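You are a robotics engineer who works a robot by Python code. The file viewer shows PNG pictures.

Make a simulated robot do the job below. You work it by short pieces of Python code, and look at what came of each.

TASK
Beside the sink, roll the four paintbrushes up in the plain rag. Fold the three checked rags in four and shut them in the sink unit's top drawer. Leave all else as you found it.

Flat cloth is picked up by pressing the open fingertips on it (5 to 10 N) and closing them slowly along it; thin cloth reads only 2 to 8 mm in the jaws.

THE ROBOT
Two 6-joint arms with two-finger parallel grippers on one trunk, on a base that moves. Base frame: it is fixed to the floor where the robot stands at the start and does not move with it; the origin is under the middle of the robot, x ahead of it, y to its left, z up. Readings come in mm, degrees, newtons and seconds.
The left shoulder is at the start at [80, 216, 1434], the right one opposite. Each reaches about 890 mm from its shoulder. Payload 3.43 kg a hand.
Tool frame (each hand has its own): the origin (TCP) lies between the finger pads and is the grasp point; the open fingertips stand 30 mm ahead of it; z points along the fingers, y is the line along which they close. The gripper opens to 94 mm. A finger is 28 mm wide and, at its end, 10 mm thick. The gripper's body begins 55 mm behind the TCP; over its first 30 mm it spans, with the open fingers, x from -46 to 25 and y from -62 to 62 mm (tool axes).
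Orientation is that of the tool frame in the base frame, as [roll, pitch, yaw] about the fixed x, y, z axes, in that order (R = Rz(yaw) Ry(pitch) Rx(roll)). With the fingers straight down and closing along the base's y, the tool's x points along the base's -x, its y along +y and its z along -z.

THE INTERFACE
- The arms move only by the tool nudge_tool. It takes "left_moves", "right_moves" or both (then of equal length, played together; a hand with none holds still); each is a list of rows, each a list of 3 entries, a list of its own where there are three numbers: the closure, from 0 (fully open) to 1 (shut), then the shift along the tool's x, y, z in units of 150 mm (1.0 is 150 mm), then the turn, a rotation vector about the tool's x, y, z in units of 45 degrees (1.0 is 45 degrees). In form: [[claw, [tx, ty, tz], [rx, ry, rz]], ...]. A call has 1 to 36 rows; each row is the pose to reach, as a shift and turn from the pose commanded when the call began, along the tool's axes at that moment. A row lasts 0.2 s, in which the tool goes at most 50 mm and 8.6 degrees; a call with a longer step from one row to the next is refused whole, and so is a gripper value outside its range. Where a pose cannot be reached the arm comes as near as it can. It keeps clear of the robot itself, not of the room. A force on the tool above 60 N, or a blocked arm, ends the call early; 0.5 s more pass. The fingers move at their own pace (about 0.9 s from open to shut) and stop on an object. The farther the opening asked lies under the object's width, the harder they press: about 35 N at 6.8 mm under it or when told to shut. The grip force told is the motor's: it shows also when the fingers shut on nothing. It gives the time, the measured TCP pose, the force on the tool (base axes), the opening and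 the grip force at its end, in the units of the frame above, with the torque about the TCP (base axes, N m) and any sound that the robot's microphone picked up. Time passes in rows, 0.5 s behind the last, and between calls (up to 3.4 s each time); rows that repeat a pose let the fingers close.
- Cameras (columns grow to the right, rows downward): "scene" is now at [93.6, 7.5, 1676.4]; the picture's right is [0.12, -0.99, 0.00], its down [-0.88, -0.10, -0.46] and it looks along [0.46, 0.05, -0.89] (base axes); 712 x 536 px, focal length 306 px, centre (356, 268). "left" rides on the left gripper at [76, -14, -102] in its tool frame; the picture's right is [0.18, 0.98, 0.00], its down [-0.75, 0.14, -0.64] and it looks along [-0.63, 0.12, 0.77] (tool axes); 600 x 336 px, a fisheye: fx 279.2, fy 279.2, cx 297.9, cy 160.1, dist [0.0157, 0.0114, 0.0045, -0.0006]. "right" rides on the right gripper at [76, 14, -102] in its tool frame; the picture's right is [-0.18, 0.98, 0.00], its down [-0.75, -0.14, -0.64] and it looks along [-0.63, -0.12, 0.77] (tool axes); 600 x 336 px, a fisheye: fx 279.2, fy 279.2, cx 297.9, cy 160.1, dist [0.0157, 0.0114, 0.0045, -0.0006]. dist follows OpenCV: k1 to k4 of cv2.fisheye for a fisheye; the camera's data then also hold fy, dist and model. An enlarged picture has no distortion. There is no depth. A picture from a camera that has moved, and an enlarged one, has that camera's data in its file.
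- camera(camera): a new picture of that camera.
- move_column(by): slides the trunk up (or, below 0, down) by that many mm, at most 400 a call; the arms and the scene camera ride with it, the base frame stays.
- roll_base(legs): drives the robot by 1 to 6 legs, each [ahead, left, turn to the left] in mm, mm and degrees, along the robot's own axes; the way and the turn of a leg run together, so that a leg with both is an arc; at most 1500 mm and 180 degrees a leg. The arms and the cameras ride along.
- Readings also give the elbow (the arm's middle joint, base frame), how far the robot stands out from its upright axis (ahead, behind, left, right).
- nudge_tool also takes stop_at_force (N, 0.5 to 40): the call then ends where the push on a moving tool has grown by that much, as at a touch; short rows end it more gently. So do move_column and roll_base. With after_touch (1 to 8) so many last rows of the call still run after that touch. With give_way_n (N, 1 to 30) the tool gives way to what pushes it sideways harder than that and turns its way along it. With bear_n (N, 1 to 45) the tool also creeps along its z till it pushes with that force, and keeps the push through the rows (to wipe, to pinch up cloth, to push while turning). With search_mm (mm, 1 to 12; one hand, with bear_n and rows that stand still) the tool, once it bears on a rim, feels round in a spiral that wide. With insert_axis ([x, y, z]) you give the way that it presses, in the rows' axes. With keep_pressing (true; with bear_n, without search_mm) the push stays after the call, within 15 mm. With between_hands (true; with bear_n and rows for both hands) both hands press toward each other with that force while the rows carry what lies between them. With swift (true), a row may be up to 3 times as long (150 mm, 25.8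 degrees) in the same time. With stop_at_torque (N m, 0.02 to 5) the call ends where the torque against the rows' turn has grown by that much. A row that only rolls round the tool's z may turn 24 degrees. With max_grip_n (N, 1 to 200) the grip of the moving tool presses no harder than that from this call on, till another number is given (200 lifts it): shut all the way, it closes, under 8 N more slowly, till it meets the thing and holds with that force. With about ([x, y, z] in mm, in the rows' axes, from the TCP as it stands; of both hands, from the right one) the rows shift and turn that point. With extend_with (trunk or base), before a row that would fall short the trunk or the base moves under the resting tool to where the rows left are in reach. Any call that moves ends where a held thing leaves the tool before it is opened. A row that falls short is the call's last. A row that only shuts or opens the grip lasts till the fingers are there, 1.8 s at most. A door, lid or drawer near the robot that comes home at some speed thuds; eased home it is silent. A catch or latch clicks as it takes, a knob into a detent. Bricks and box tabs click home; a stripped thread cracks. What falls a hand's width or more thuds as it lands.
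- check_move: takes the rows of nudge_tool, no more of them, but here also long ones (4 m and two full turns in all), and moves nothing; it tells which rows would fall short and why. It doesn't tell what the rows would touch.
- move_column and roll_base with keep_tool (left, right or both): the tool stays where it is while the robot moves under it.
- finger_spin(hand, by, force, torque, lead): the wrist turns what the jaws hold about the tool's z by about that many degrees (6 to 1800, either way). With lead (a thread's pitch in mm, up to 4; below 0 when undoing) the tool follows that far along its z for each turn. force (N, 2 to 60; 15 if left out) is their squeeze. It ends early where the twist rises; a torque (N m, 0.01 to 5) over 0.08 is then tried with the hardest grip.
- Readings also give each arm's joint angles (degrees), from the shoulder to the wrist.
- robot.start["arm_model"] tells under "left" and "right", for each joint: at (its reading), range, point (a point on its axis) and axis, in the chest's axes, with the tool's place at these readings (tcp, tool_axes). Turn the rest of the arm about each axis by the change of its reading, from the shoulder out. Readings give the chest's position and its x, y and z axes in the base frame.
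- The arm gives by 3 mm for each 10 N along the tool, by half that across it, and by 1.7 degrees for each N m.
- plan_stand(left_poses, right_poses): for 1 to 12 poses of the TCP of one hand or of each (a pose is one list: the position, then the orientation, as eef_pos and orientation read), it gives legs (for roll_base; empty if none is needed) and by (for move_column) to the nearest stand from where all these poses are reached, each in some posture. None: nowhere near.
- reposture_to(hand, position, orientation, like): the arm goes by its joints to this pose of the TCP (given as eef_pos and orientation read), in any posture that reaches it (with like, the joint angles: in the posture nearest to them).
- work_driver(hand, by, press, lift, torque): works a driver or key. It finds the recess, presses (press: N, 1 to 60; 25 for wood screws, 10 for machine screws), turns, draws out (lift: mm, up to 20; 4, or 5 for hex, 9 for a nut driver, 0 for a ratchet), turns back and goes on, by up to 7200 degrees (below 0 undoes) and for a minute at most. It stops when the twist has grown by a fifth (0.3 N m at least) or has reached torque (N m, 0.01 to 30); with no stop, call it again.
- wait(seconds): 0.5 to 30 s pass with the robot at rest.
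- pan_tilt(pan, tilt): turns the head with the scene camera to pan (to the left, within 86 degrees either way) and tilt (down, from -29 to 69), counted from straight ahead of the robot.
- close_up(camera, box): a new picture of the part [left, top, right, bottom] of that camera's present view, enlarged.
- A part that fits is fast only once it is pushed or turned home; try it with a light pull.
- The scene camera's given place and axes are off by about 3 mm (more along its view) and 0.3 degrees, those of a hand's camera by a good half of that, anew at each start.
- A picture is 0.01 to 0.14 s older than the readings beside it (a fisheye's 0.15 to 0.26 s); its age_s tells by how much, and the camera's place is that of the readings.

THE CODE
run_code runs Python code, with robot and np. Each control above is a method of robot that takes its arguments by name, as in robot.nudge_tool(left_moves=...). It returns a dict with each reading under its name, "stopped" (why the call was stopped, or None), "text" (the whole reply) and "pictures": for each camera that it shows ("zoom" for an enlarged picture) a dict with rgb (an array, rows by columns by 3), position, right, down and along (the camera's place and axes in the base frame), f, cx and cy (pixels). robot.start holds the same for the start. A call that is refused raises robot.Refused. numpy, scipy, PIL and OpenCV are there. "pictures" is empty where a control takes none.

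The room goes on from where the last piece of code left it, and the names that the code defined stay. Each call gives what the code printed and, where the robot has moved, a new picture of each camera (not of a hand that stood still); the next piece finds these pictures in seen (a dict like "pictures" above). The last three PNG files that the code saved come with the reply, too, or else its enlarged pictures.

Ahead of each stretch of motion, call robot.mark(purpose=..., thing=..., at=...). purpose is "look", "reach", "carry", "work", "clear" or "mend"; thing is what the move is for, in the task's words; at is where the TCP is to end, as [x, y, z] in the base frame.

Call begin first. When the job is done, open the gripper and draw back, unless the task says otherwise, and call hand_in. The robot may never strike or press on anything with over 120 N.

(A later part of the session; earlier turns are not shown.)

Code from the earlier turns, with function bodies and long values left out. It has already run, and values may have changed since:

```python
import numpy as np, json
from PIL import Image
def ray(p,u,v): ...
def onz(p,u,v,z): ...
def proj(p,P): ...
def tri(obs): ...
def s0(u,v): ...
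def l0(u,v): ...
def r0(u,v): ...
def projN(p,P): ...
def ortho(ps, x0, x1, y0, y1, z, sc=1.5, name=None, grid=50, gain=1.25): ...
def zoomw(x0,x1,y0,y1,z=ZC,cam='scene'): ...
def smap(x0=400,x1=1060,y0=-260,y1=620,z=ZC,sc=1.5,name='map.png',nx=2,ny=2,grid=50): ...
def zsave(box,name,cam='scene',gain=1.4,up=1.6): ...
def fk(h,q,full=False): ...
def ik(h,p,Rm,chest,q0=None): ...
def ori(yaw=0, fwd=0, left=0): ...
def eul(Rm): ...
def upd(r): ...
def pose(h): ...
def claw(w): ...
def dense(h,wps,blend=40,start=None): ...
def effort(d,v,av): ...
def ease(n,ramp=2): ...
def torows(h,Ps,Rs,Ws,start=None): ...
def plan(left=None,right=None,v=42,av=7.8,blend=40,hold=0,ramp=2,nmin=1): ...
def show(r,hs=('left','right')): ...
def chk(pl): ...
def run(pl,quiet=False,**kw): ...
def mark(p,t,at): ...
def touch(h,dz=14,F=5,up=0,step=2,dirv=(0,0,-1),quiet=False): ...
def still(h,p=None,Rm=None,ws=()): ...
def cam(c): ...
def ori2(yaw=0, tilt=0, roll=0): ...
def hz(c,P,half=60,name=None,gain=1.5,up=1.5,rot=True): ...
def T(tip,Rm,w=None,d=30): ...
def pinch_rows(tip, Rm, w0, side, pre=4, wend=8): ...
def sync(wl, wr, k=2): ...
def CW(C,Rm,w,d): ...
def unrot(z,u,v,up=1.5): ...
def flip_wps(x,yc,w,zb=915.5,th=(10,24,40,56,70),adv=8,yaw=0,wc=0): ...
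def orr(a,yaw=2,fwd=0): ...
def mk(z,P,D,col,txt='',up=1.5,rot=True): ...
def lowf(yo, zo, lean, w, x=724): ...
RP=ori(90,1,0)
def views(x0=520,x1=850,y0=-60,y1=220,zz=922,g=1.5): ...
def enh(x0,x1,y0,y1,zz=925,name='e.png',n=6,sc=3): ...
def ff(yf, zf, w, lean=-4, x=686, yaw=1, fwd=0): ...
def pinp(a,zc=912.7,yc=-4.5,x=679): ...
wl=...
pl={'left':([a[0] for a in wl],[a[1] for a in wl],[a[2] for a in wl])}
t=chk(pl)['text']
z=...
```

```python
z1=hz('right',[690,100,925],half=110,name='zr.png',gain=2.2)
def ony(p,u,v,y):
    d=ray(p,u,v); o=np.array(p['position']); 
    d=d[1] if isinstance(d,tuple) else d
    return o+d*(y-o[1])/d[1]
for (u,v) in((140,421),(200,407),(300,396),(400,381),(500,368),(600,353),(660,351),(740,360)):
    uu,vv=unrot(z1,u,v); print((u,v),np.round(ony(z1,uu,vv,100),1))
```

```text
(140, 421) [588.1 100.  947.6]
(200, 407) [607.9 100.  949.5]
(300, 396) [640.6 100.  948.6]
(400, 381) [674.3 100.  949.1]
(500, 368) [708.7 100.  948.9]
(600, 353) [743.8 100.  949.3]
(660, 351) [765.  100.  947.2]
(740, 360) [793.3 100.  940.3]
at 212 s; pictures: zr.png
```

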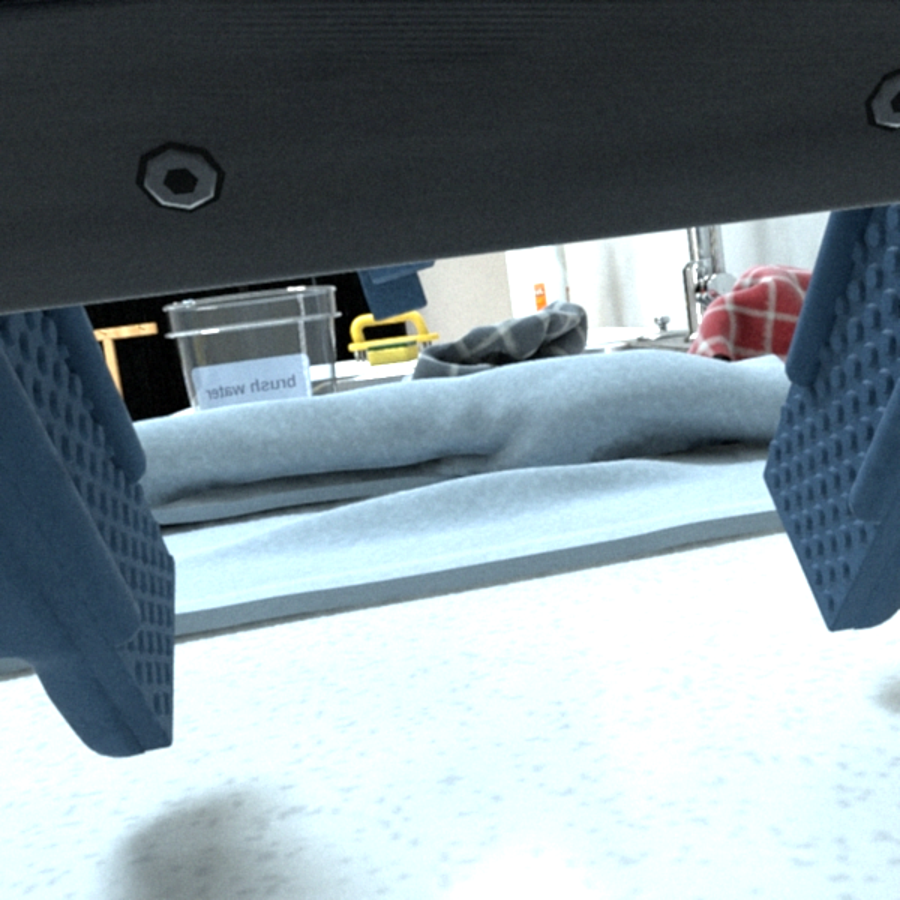

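```python
wr=[T([680,-70,950],ori(90,2,34),88),T([683,40,968],ori(90,4,14),88),T([684,118,964],ori(90,3,2),88),T([685,126,953],RP,88),T([685,123,944.5],RP,88)]
plA=plan(right=wr,v=36,av=6,blend=25)['right']
st=[(116,944),(109,943.3),(102,942.4),(95,941.2),(88,939.8),(81,938.4),(74,937),(67,935.8),(60,935),(53,934.5)]
Ps=[T([685,y,z],RP)[0] for y,z in st]
pl={'right':(plA[0]+Ps,plA[1]+[RP]*len(Ps),plA[2]+[88.]*len(Ps))}
t=chk(pl)['text']; print(len(pl['right'][0]),t)
if 'every row' in t:
    mark('work','plain rag',list(Ps[-1]))
    r=run(pl); views(y0=-80,y1=200)
```

```text
20 every row is in reach
 right: p=[684.2  52.9 965. ] z_axis=[   2.    0. -100.] y_axis=[-100.   -0.   -2.] F=[-0.3, 2.9, 0.3] w=87.1 g=0.0 q=[ -21.   22.    0.   86.   -0. -106.  -70.]
  > right joints allow a turn about the tool's z of: [240.0, -100.0]
at 217 s; pictures: scene, right, m.png, h.png
```

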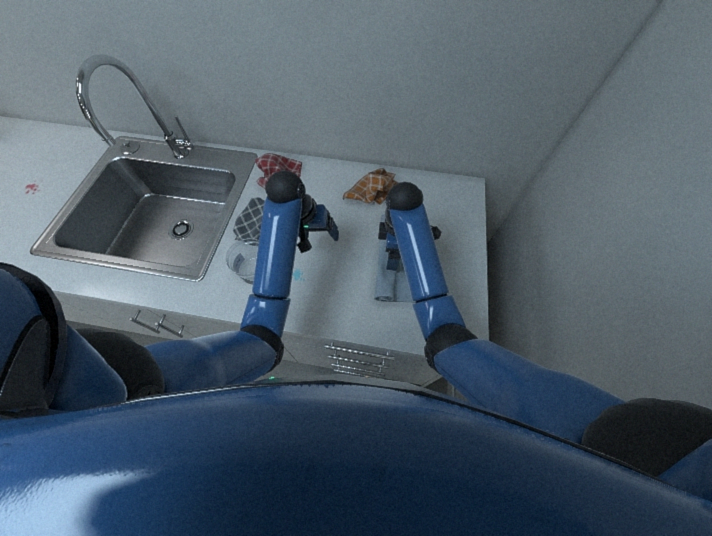

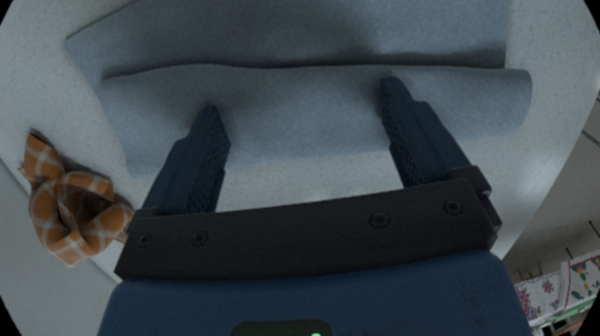

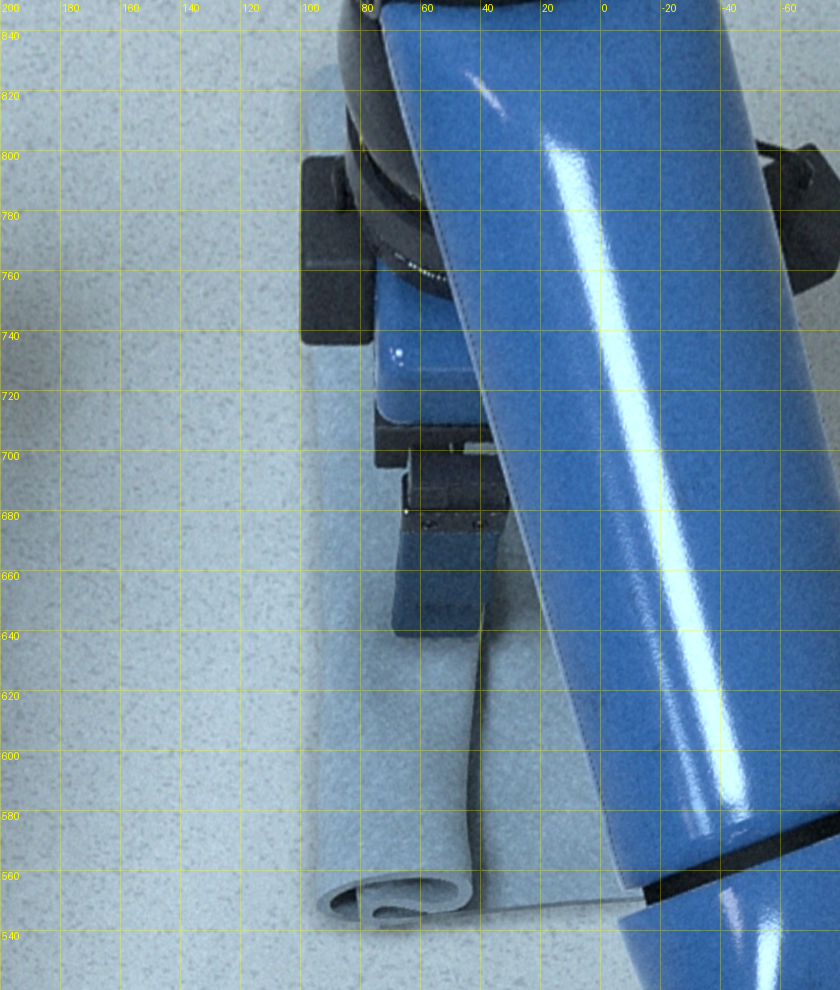

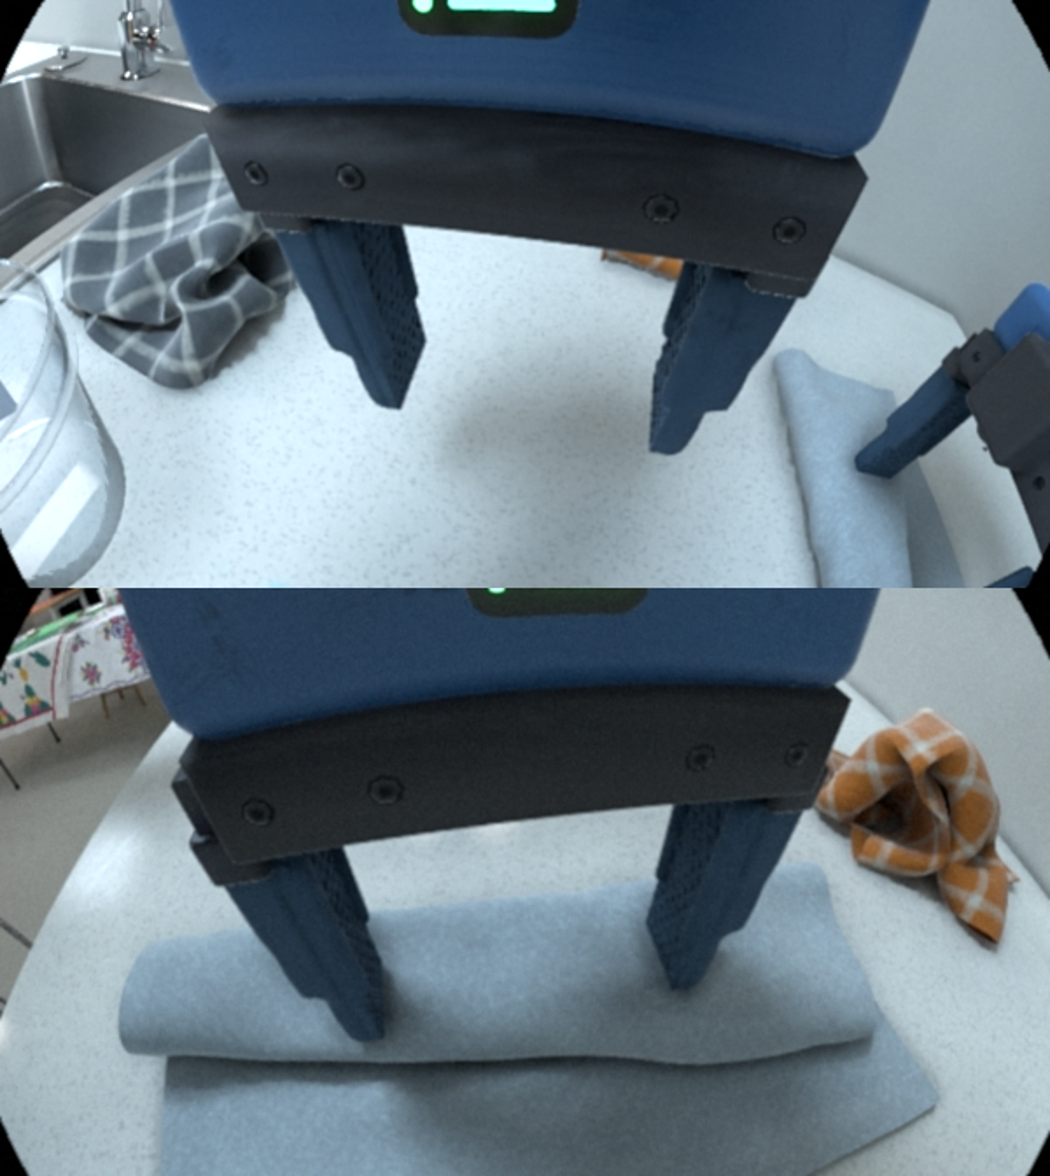

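```python
def rows_r(tips,Rm=None):
    Rm=RP if Rm is None else Rm
    Ps=[T([685,y,z],Rm)[0] for y,z in tips]
    return {'right':(Ps,[Rm]*len(Ps),[88.]*len(Ps))}
tips=[(46,934),(39,933.6),(32,933.4),(27,935),(25,943),(31,952),(46,956),(63,954),(73,946),(74,937),(71,934)]
tips+=[(71-7.5*(i+1),934+0.1*i) for i in range(8)]
pl=rows_r(tips)
t=chk(pl)['text']; print(len(tips),t)
if 'every row' in t:
    mark('work','plain rag',list(pl['right'][0][-1]))
    r=run(pl); views(y0=-120,y1=160)
```

```text
19 every row is in reach
 right: p=[684.5  10.9 964.5] z_axis=[   2.    0. -100.] y_axis=[-100.    1.   -2.] F=[0.1, 2.6, 0.8] w=87.1 g=0.0 q=[ -16.   19.    0.   89.   -0. -107.  -74.]
  > right joints allow a turn about the tool's z of: [240.0, -90.0]
at 221 s; pictures: scene, right, m.png, h.png
```

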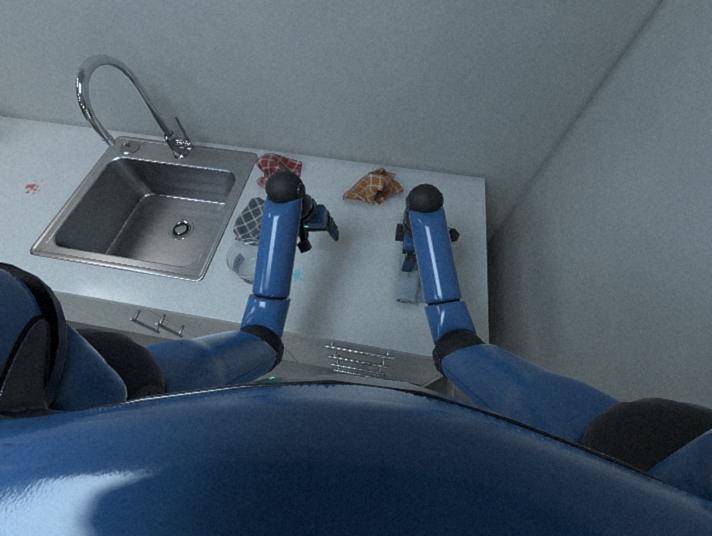

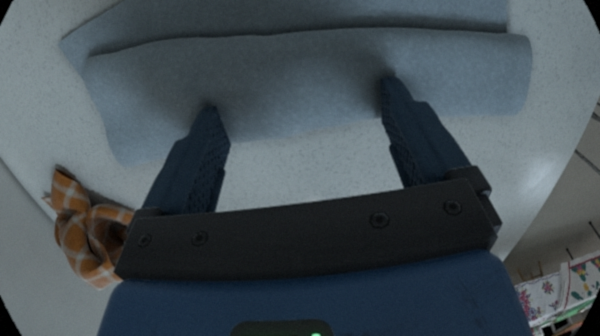

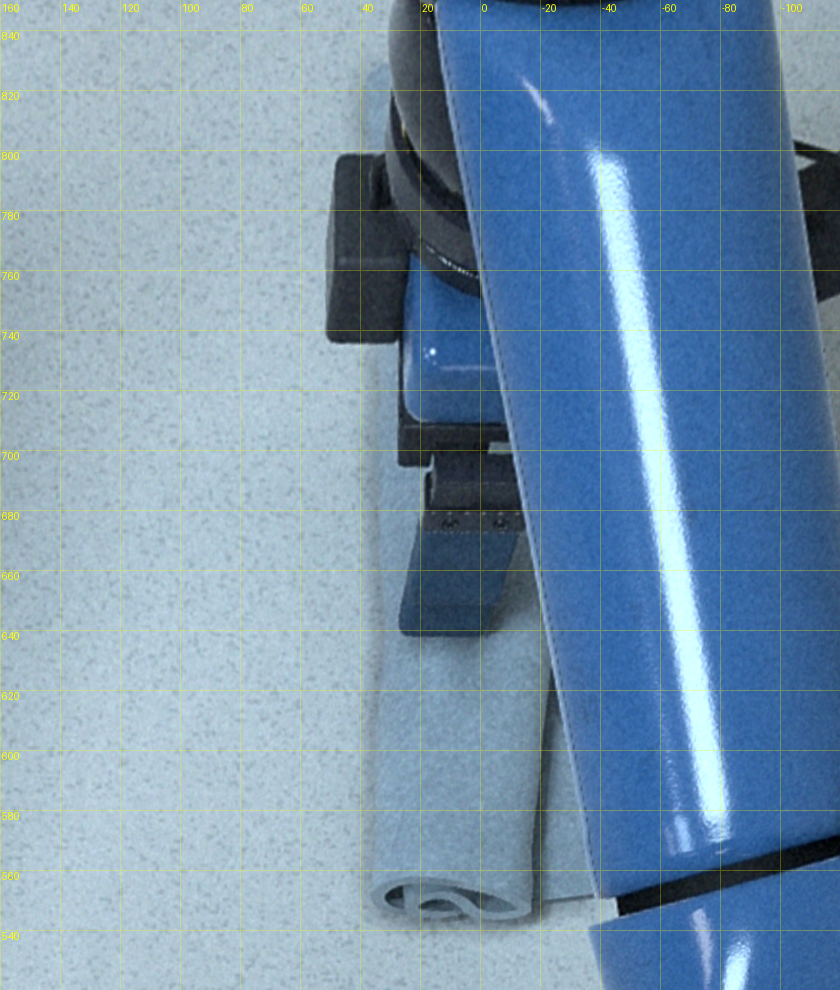

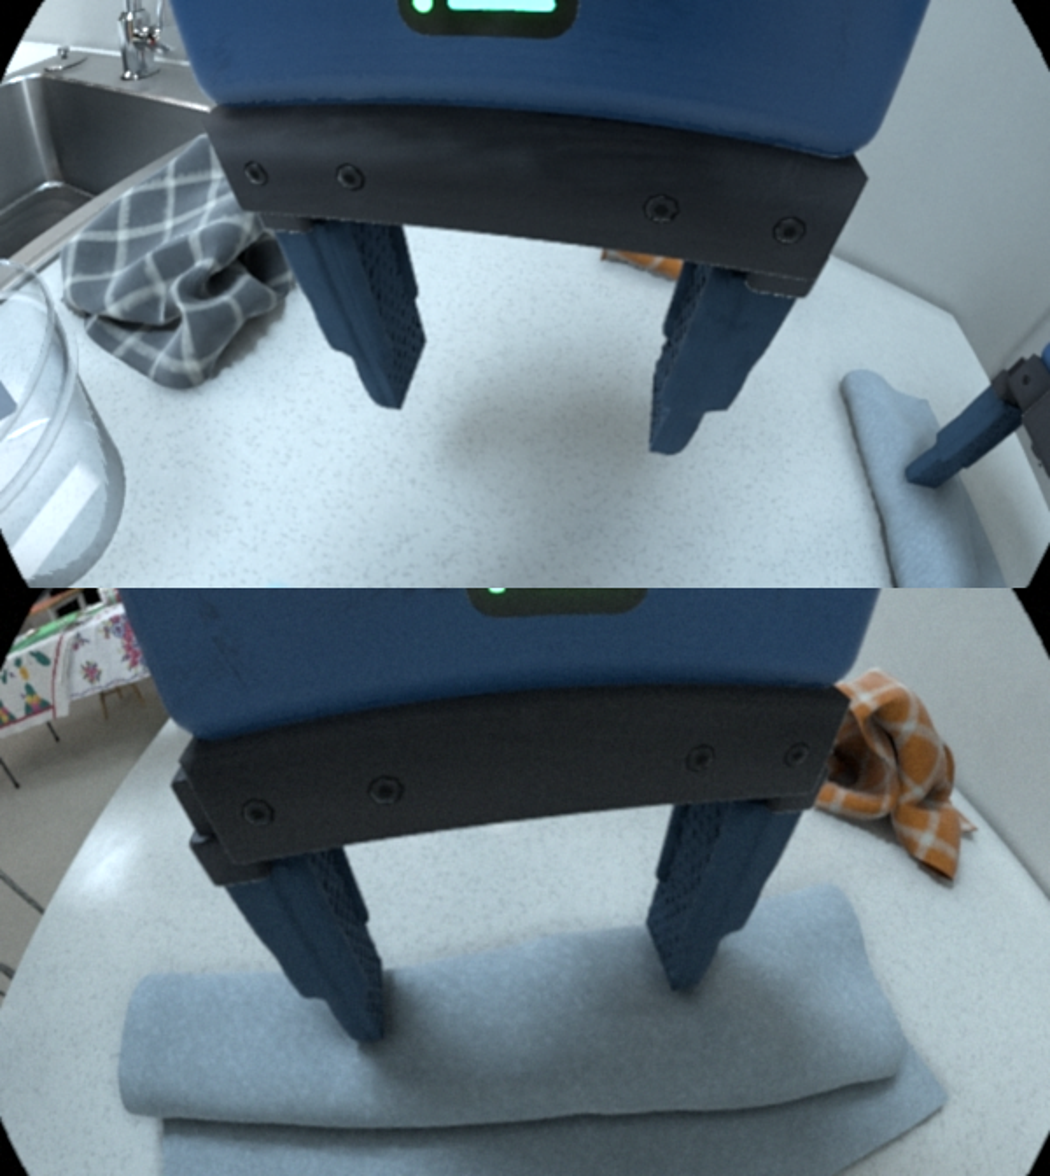

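```python
p=cam('right')
print('far corner',np.round(onz(p,60,44.6,912)),'roll front far',np.round(onz(p,88,57,920)),'roll rear far',np.round(onz(p,122,166,922)))
for u,v in((110,10),(200,32),(300,33),(400,29),(510,33)): print(np.round(onz(p,u,v,918)))
z=zoomw(500,620,-120,60,915); Image.fromarray(np.clip(z['rgb']*1.6,0,255).astype(np.uint8)).save('z.png')
z=hz('left',[690,-30,915],half=70,name='zl.png',gain=1.6)
```

```text
far corner [838. -70. 912.] roll front far [810. -53. 920.] roll rear far [834.  35. 922.]
[780. -74. 918.]
[730. -43. 918.]
[677. -29. 918.]
[623. -24. 918.]
[549. -20. 918.]
at 221 s; pictures: z.png, zl.png
```

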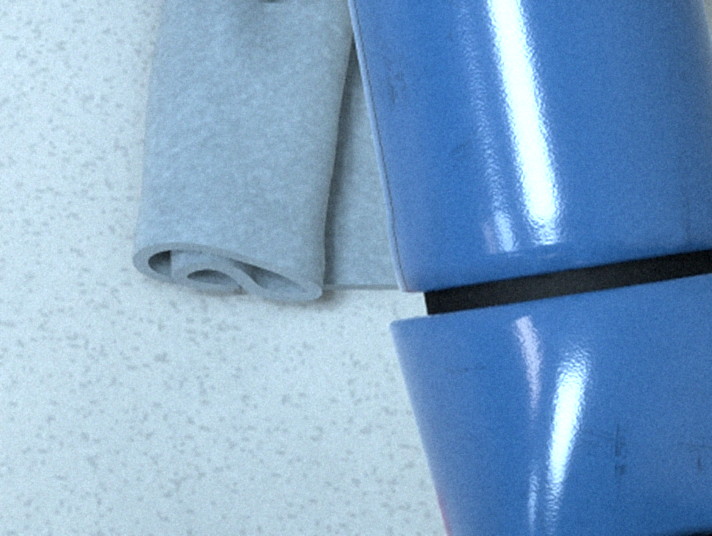

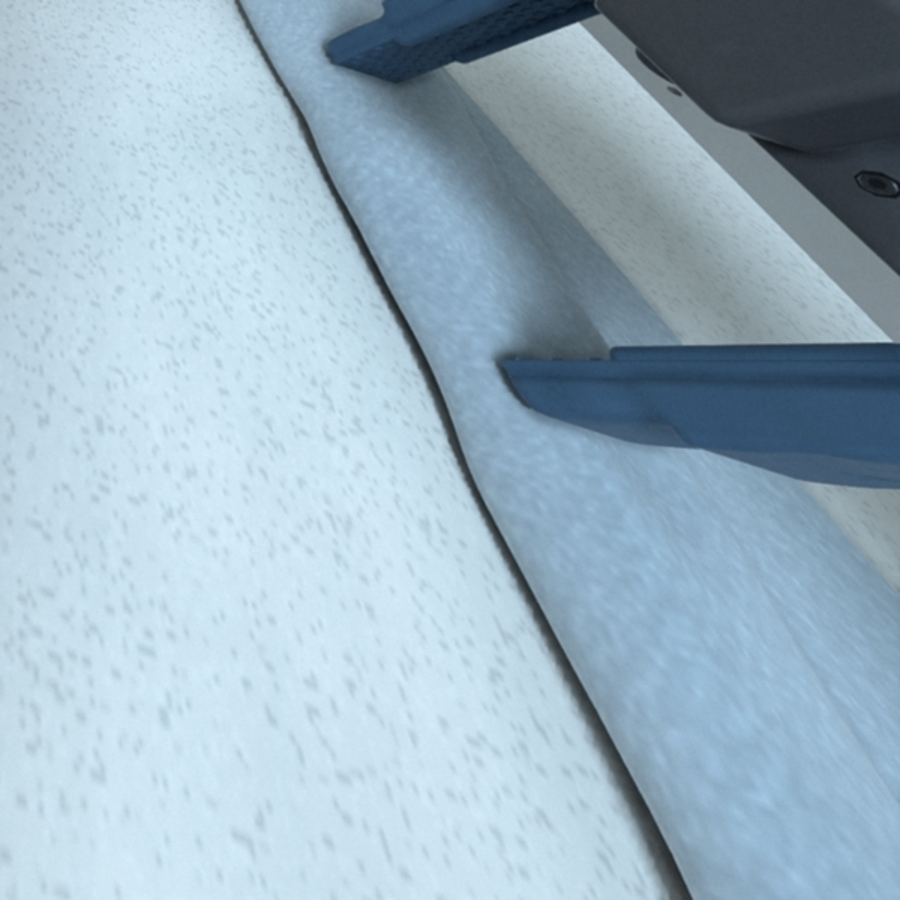

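```python
tips=[(11,932.2),(5,932),(-2,932),(-9,932),(-16,932),(-22,932.2)]
pl=rows_r(tips)
mark('work','plain rag',list(pl['right'][0][-1]))
r=run(pl); views(y0=-150,y1=130)
p=cam('right')
```

```text
right: p=[684.4 -20.7 963.4] z_axis=[   2.    0. -100.] y_axis=[-100.   -0.   -2.] F=[-1.1, 3.7, 2.0] w=87.2 g=0.3 q=[ -12.   18.    0.   91.    0. -108.  -78.]
  > right joints allow a turn about the tool's z of: [250.0, -90.0]
at 222 s; pictures: scene, right, m.png, h.png
```

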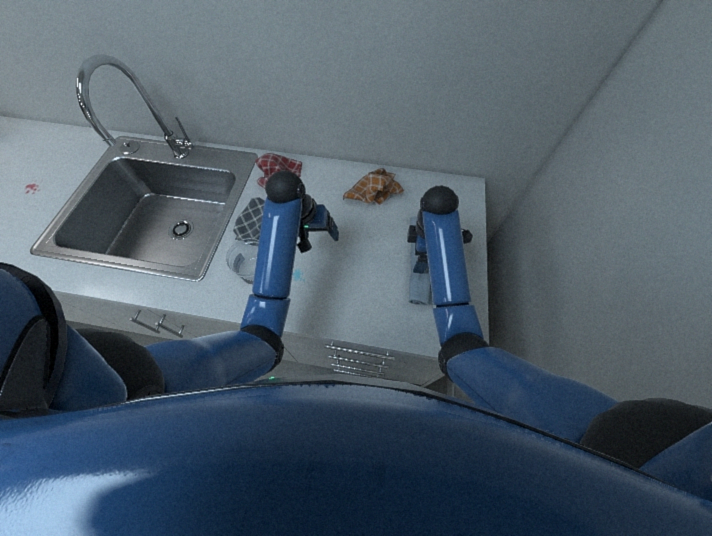

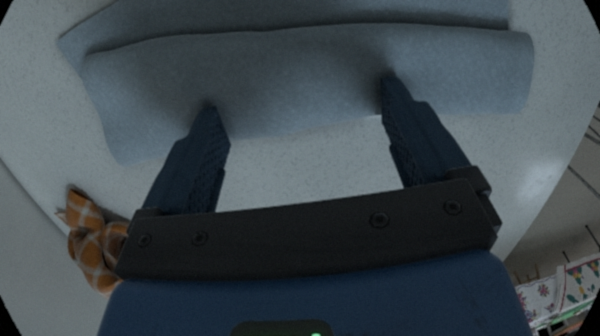

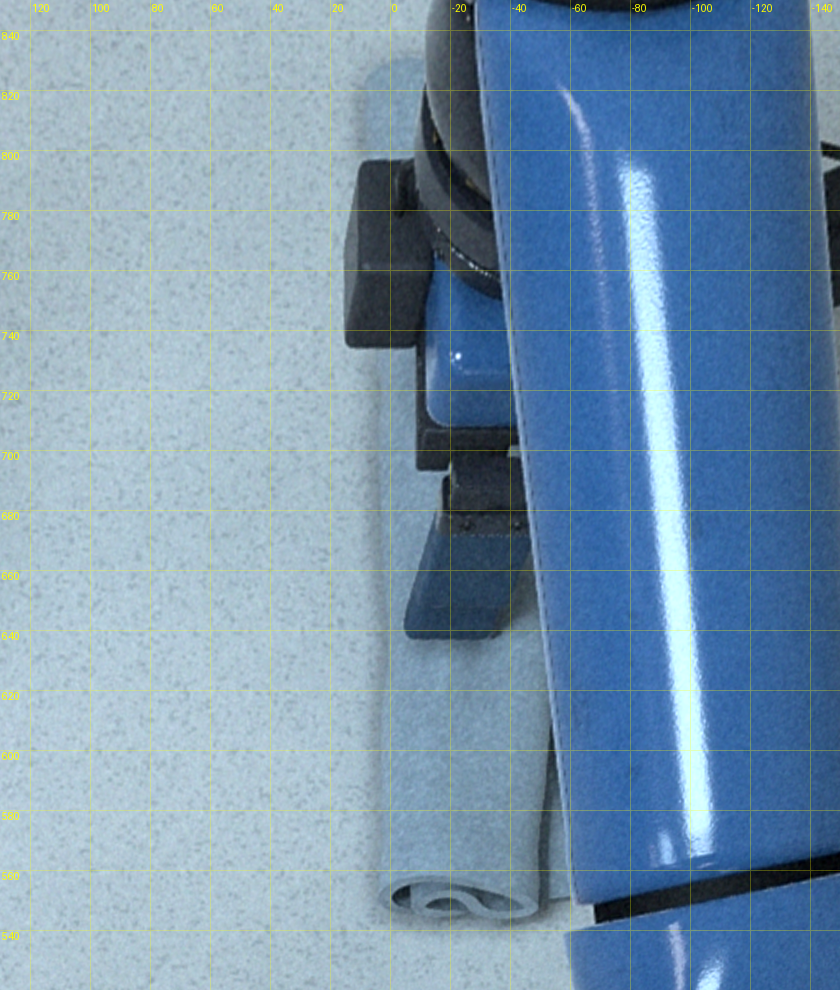

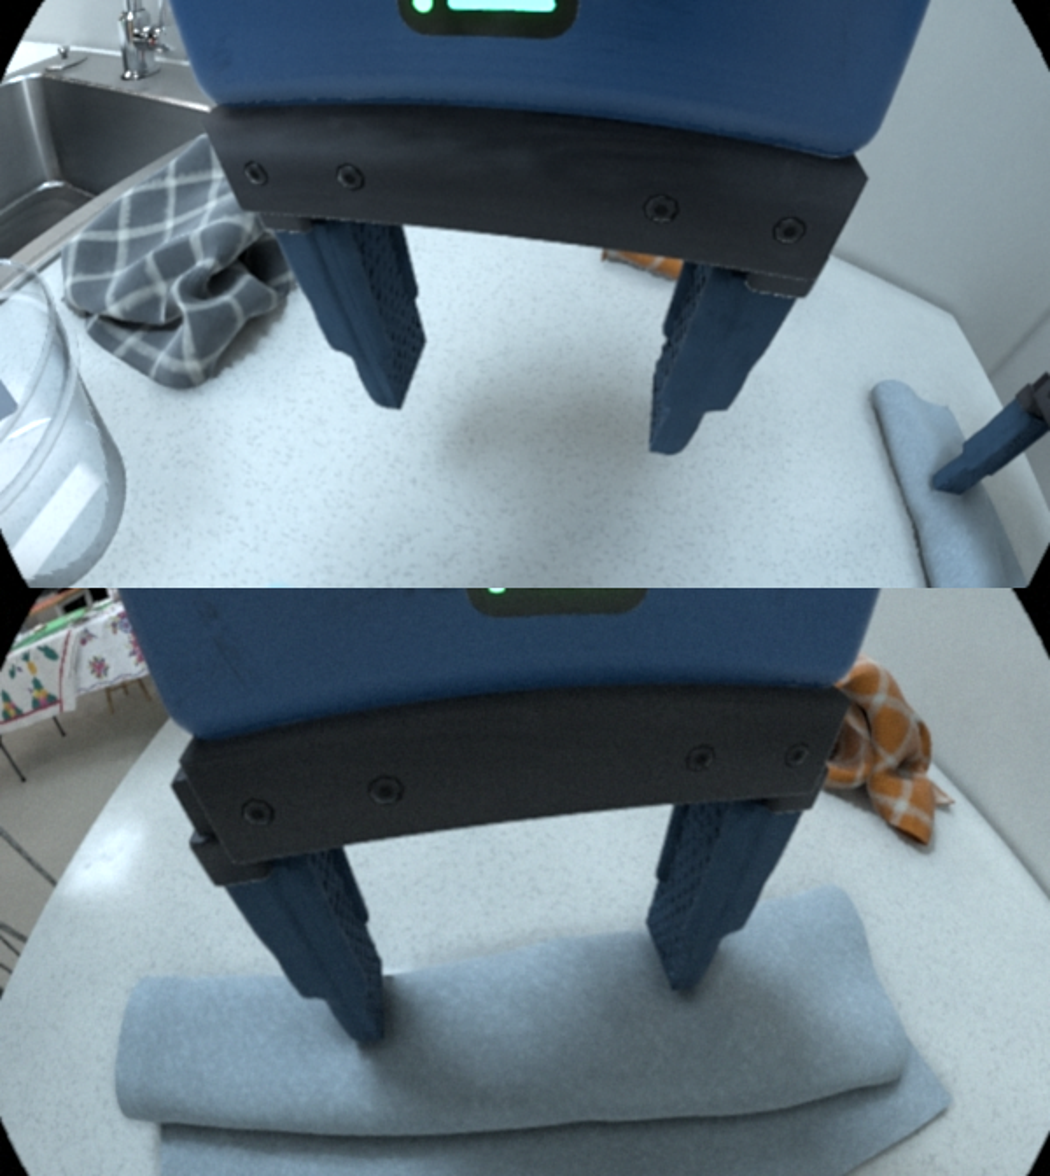

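```python
fr=lambda yf,zf,w,lean=-2.5,x=692: ff(yf,zf,w,lean,x,yaw=-2)
wr=[T([685,-22,950],ori(86,2,0),88),T([688,-28,962],ori(45,3,0),90),T([691,-32,958],ori(3,2,-1),93),fr(-78,946,93)]
pl=plan(right=wr,v=20,av=8.2,blend=12)
t=chk(pl)['text']; print(len(pl['right'][0]),t)
if 'every row' in t:
    mark('reach','plain rag',list(wr[-1][0]))
    r=run(pl); views(y0=-150,y1=130)
```

```text
14 every row is in reach
 right: p=[693.6 -31.4 972.6] z_axis=[   0.   -5. -100.] y_axis=[  3. 100.  -5.] F=[-0.5, 0.6, 0.6] w=93.1 g=0.1 q=[ -12.   20.    0.   89.   -3. -110.   13.]
  > right joints allow a turn about the tool's z of: [160.0, -180.0]
at 226 s; pictures: scene, right, m.png, h.png
```

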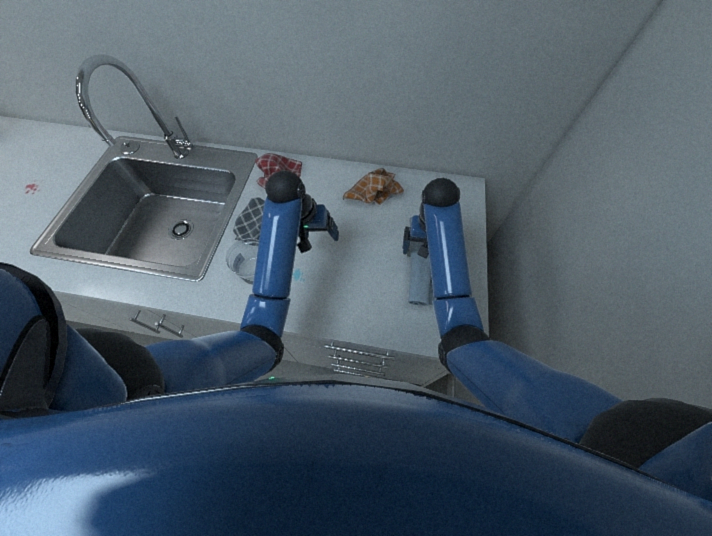

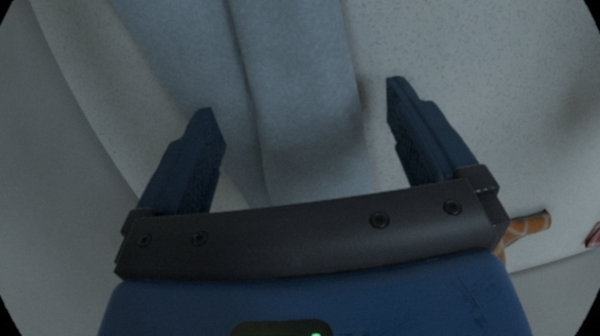

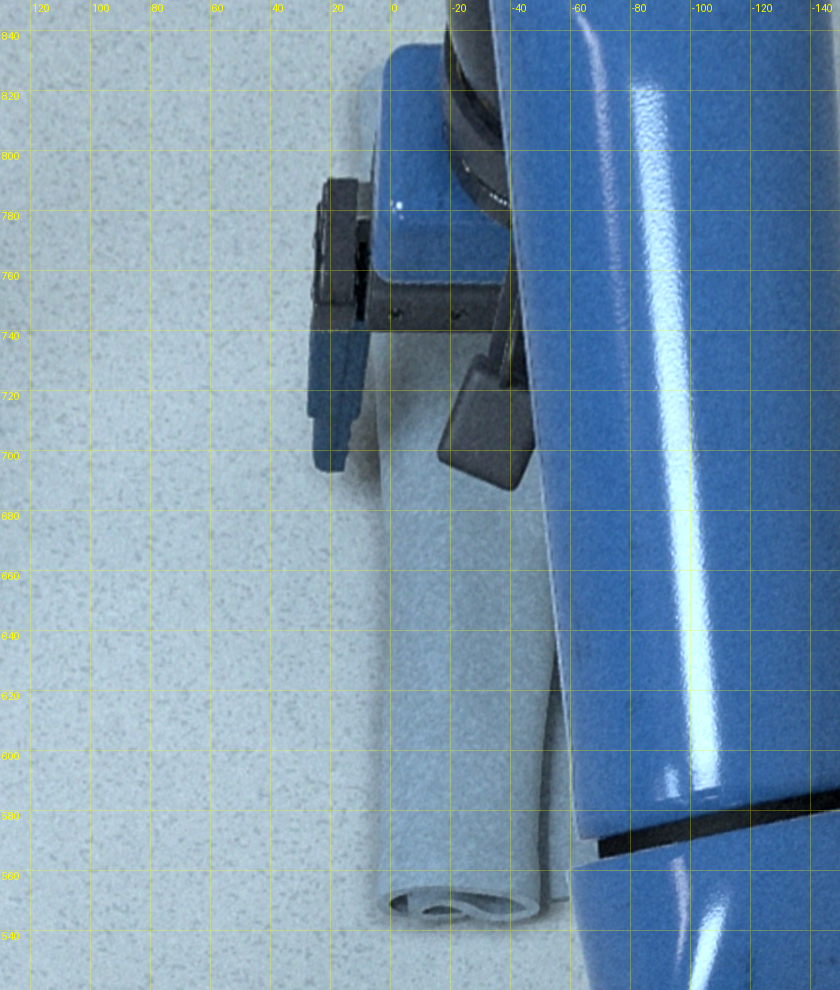

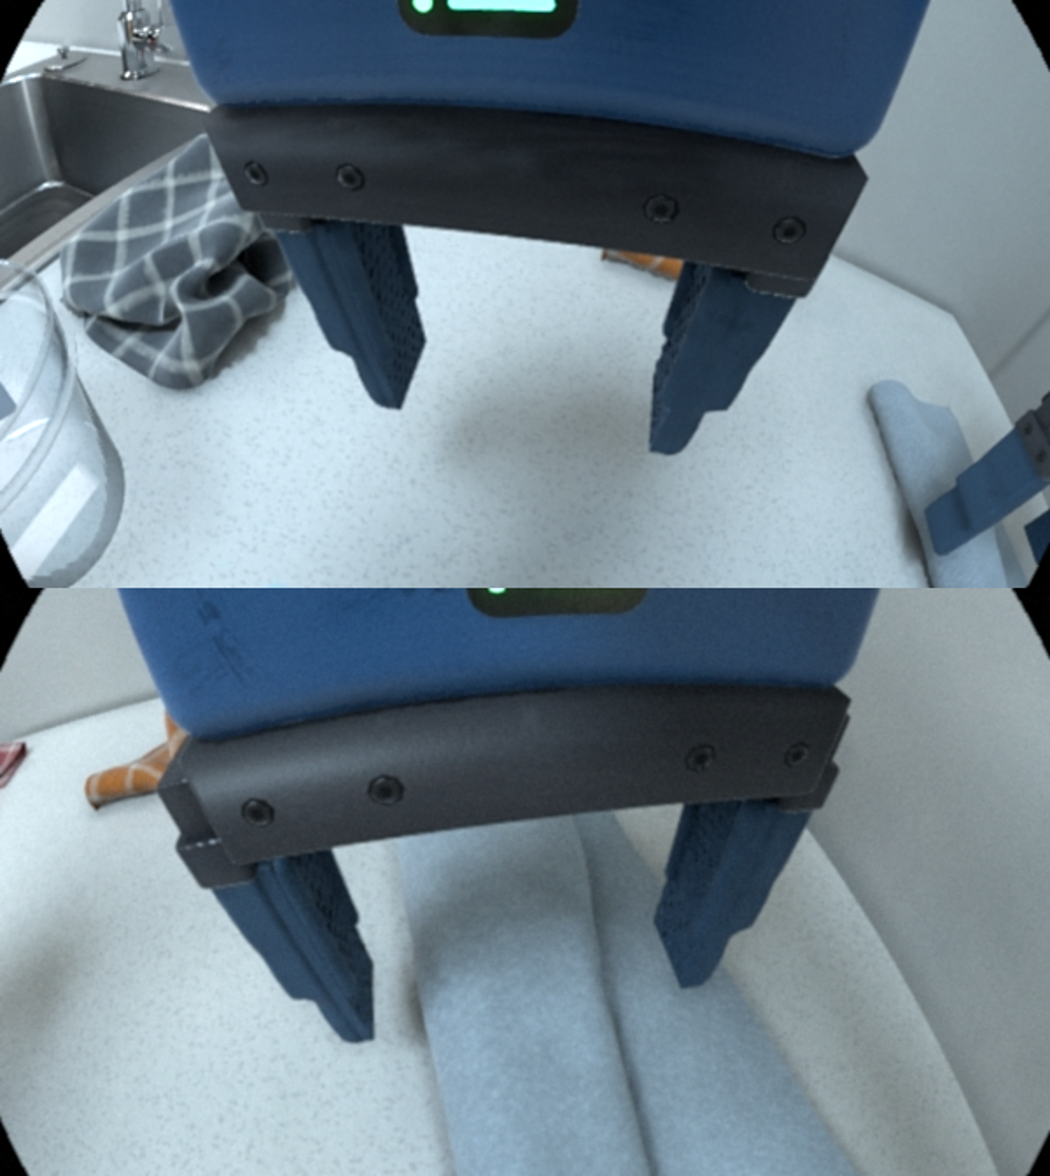

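```python
p=cam('right'); ortho([p],580,860,-200,60,915,3,'m.png',grid=20,gain=1.7)
```

```text
at 226 s; pictures: m.png
```

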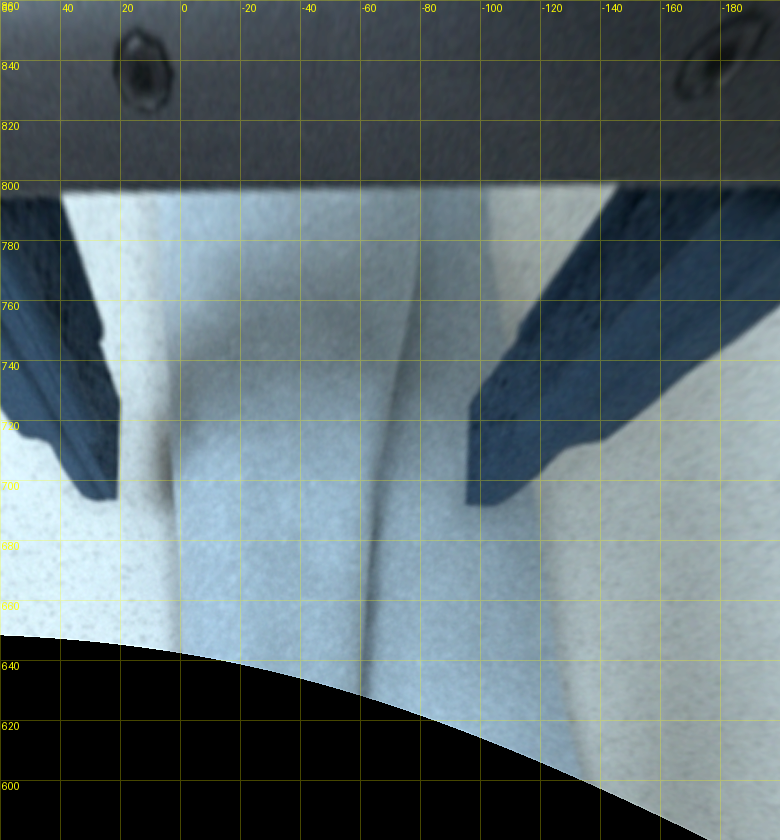

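```python
seq=[(-77,936,90),(-75,925,86),(-73,917.5,82),(-70,916.3,78)]
yf,w=-70,78
while w>40: yf+=4.4; w-=4.4; seq.append((yf,916.3,w))
W=[fr(*s) for s in seq]
Ps=[a[0] for a in W]+[W[-1][0]]*2; Rs=[a[1] for a in W]+[W[-1][1]]*2; Ws=[a[2] for a in W]+[30.,0.]
pl={'right':(Ps,Rs,Ws)}
mark('work','plain rag',list(Ps[-1]))
r=run(pl,max_grip_n=16); views(y0=-150,y1=130)
```

```text
right: p=[692.8  -9.2 947.7] z_axis=[  -0.   -4. -100.] y_axis=[  3. 100.  -4.] F=[0.1, 1.8, 2.7] w=26.5 g=14.2 q=[ -14.   20.    0.   84.   -2. -106.   15.]
  > right joints allow a turn about the tool's z of: [150.0, -180.0]
at 231 s; pictures: scene, right, m.png, h.png
```

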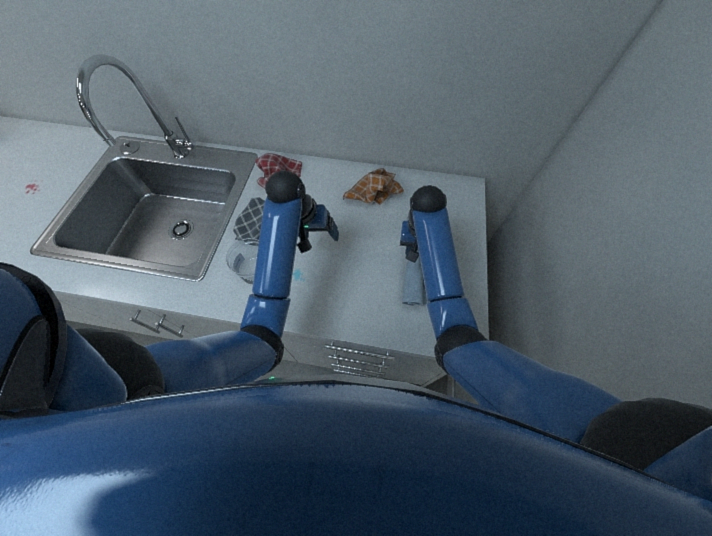

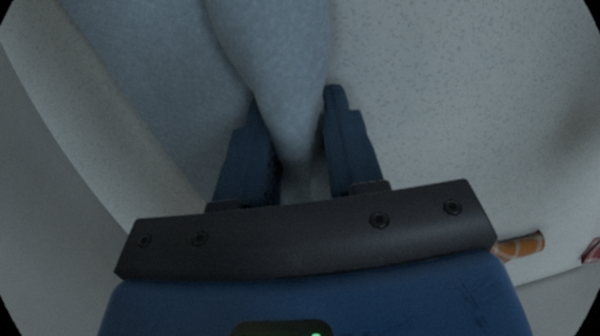

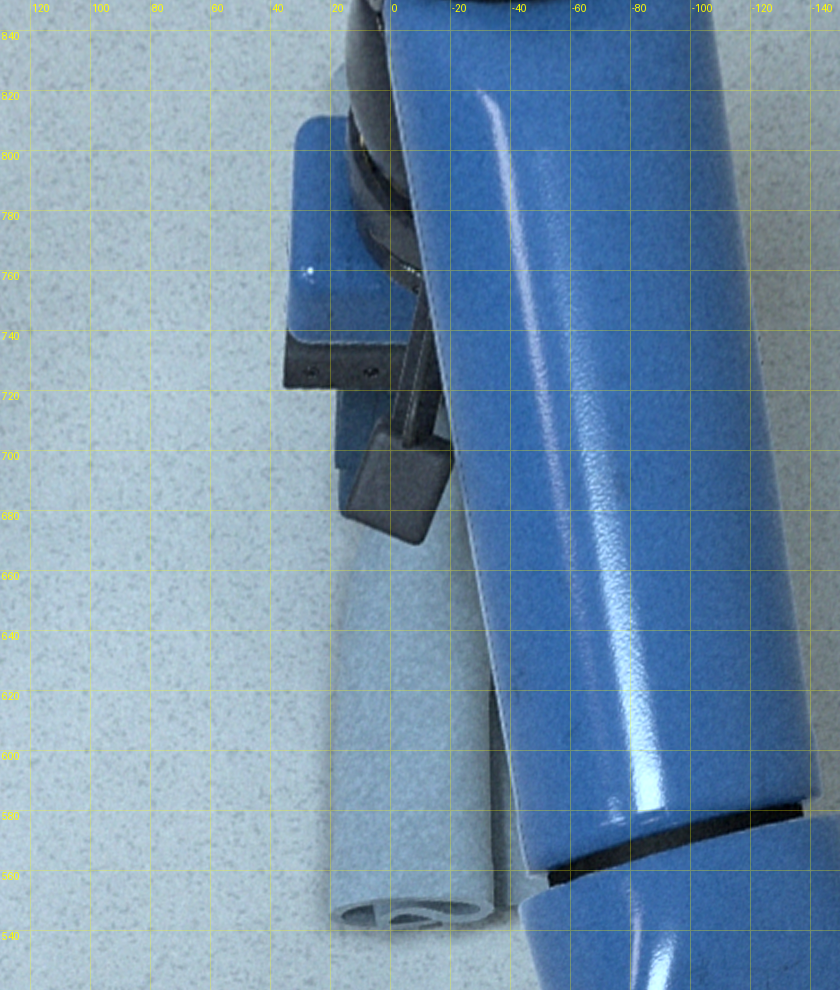

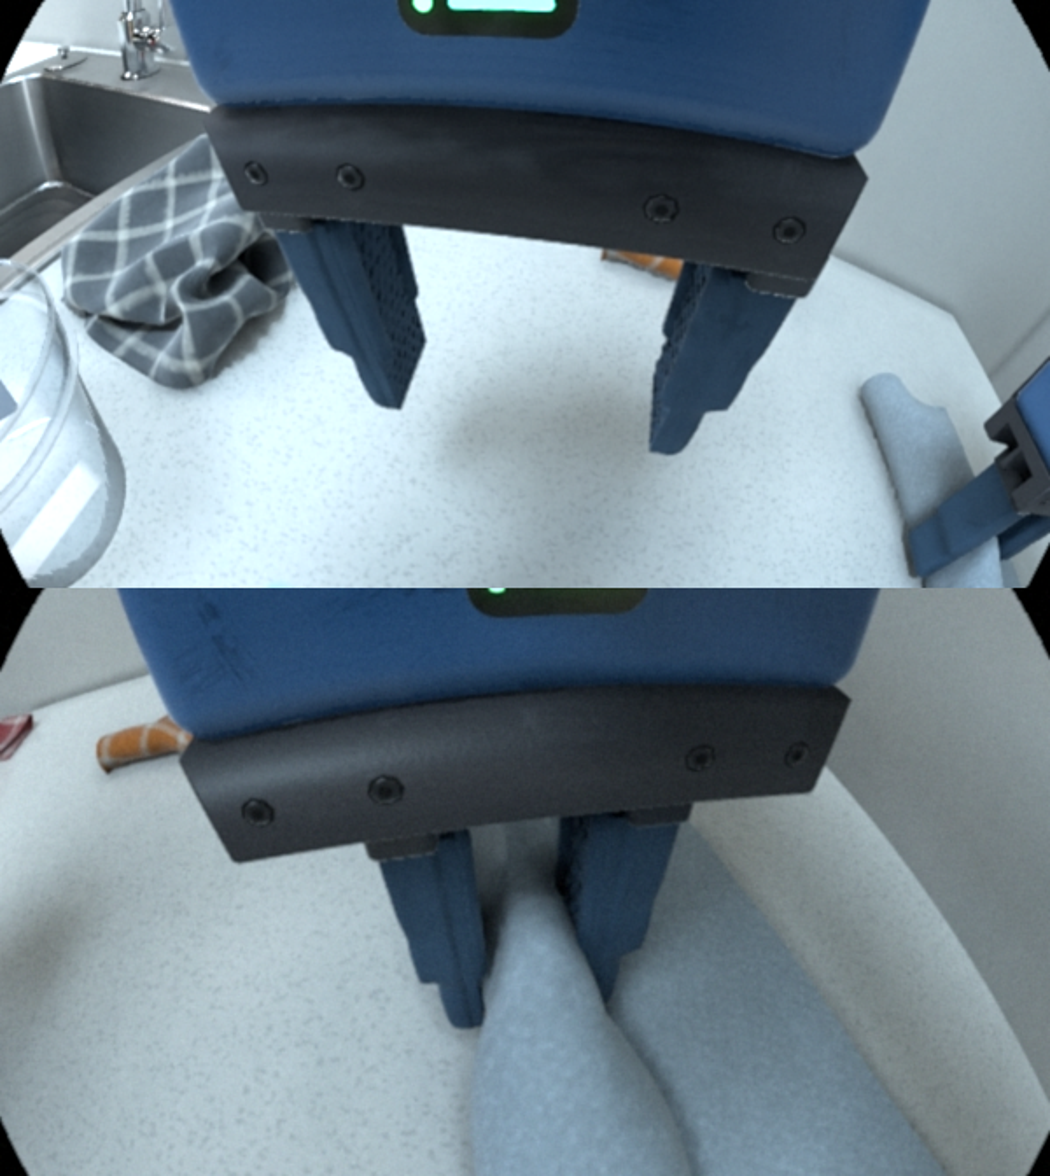

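```python
zf=lambda a:916.6+10*np.sin(np.radians(a))
wl=[fr(-23+0.15*a,zf(a)+1,27,a) for a in(4,11,18,25,32,39,46,52)]
ws=[0.]*len(wl)
rel=[(-15,28,52),(-17,32,51),(-22,37,49),(-29,42,46),(-37,48,42),(-46,54,38),(-55,60,34),(-64,66,30),(-72,72,27)]
wl+=[fr(y,zf(a),w,a) for y,w,a in rel]; ws+=[float(w) for y,w,a in rel]
pl={'right':([a[0] for a in wl],[a[1] for a in wl],ws)}
t=chk(pl)['text']; print(t)
if 'every row' in t:
    mark('work','plain rag',list(wl[-1][0]))
    r=run(pl); views(y0=-150,y1=130)
```

```text
every row is in reach
 right: p=[692.6 -54.3 962. ] z_axis=[  2.  45. -89.] y_axis=[ 3. 89. 46.] F=[-1.3, 2.3, -1.4] w=71.5 g=0.1 q=[   4.   17.    0.   88.   28. -104.    6.]
  > right joints allow a turn about the tool's z of: [160.0, -170.0]
at 236 s; pictures: scene, right, m.png, h.png
```

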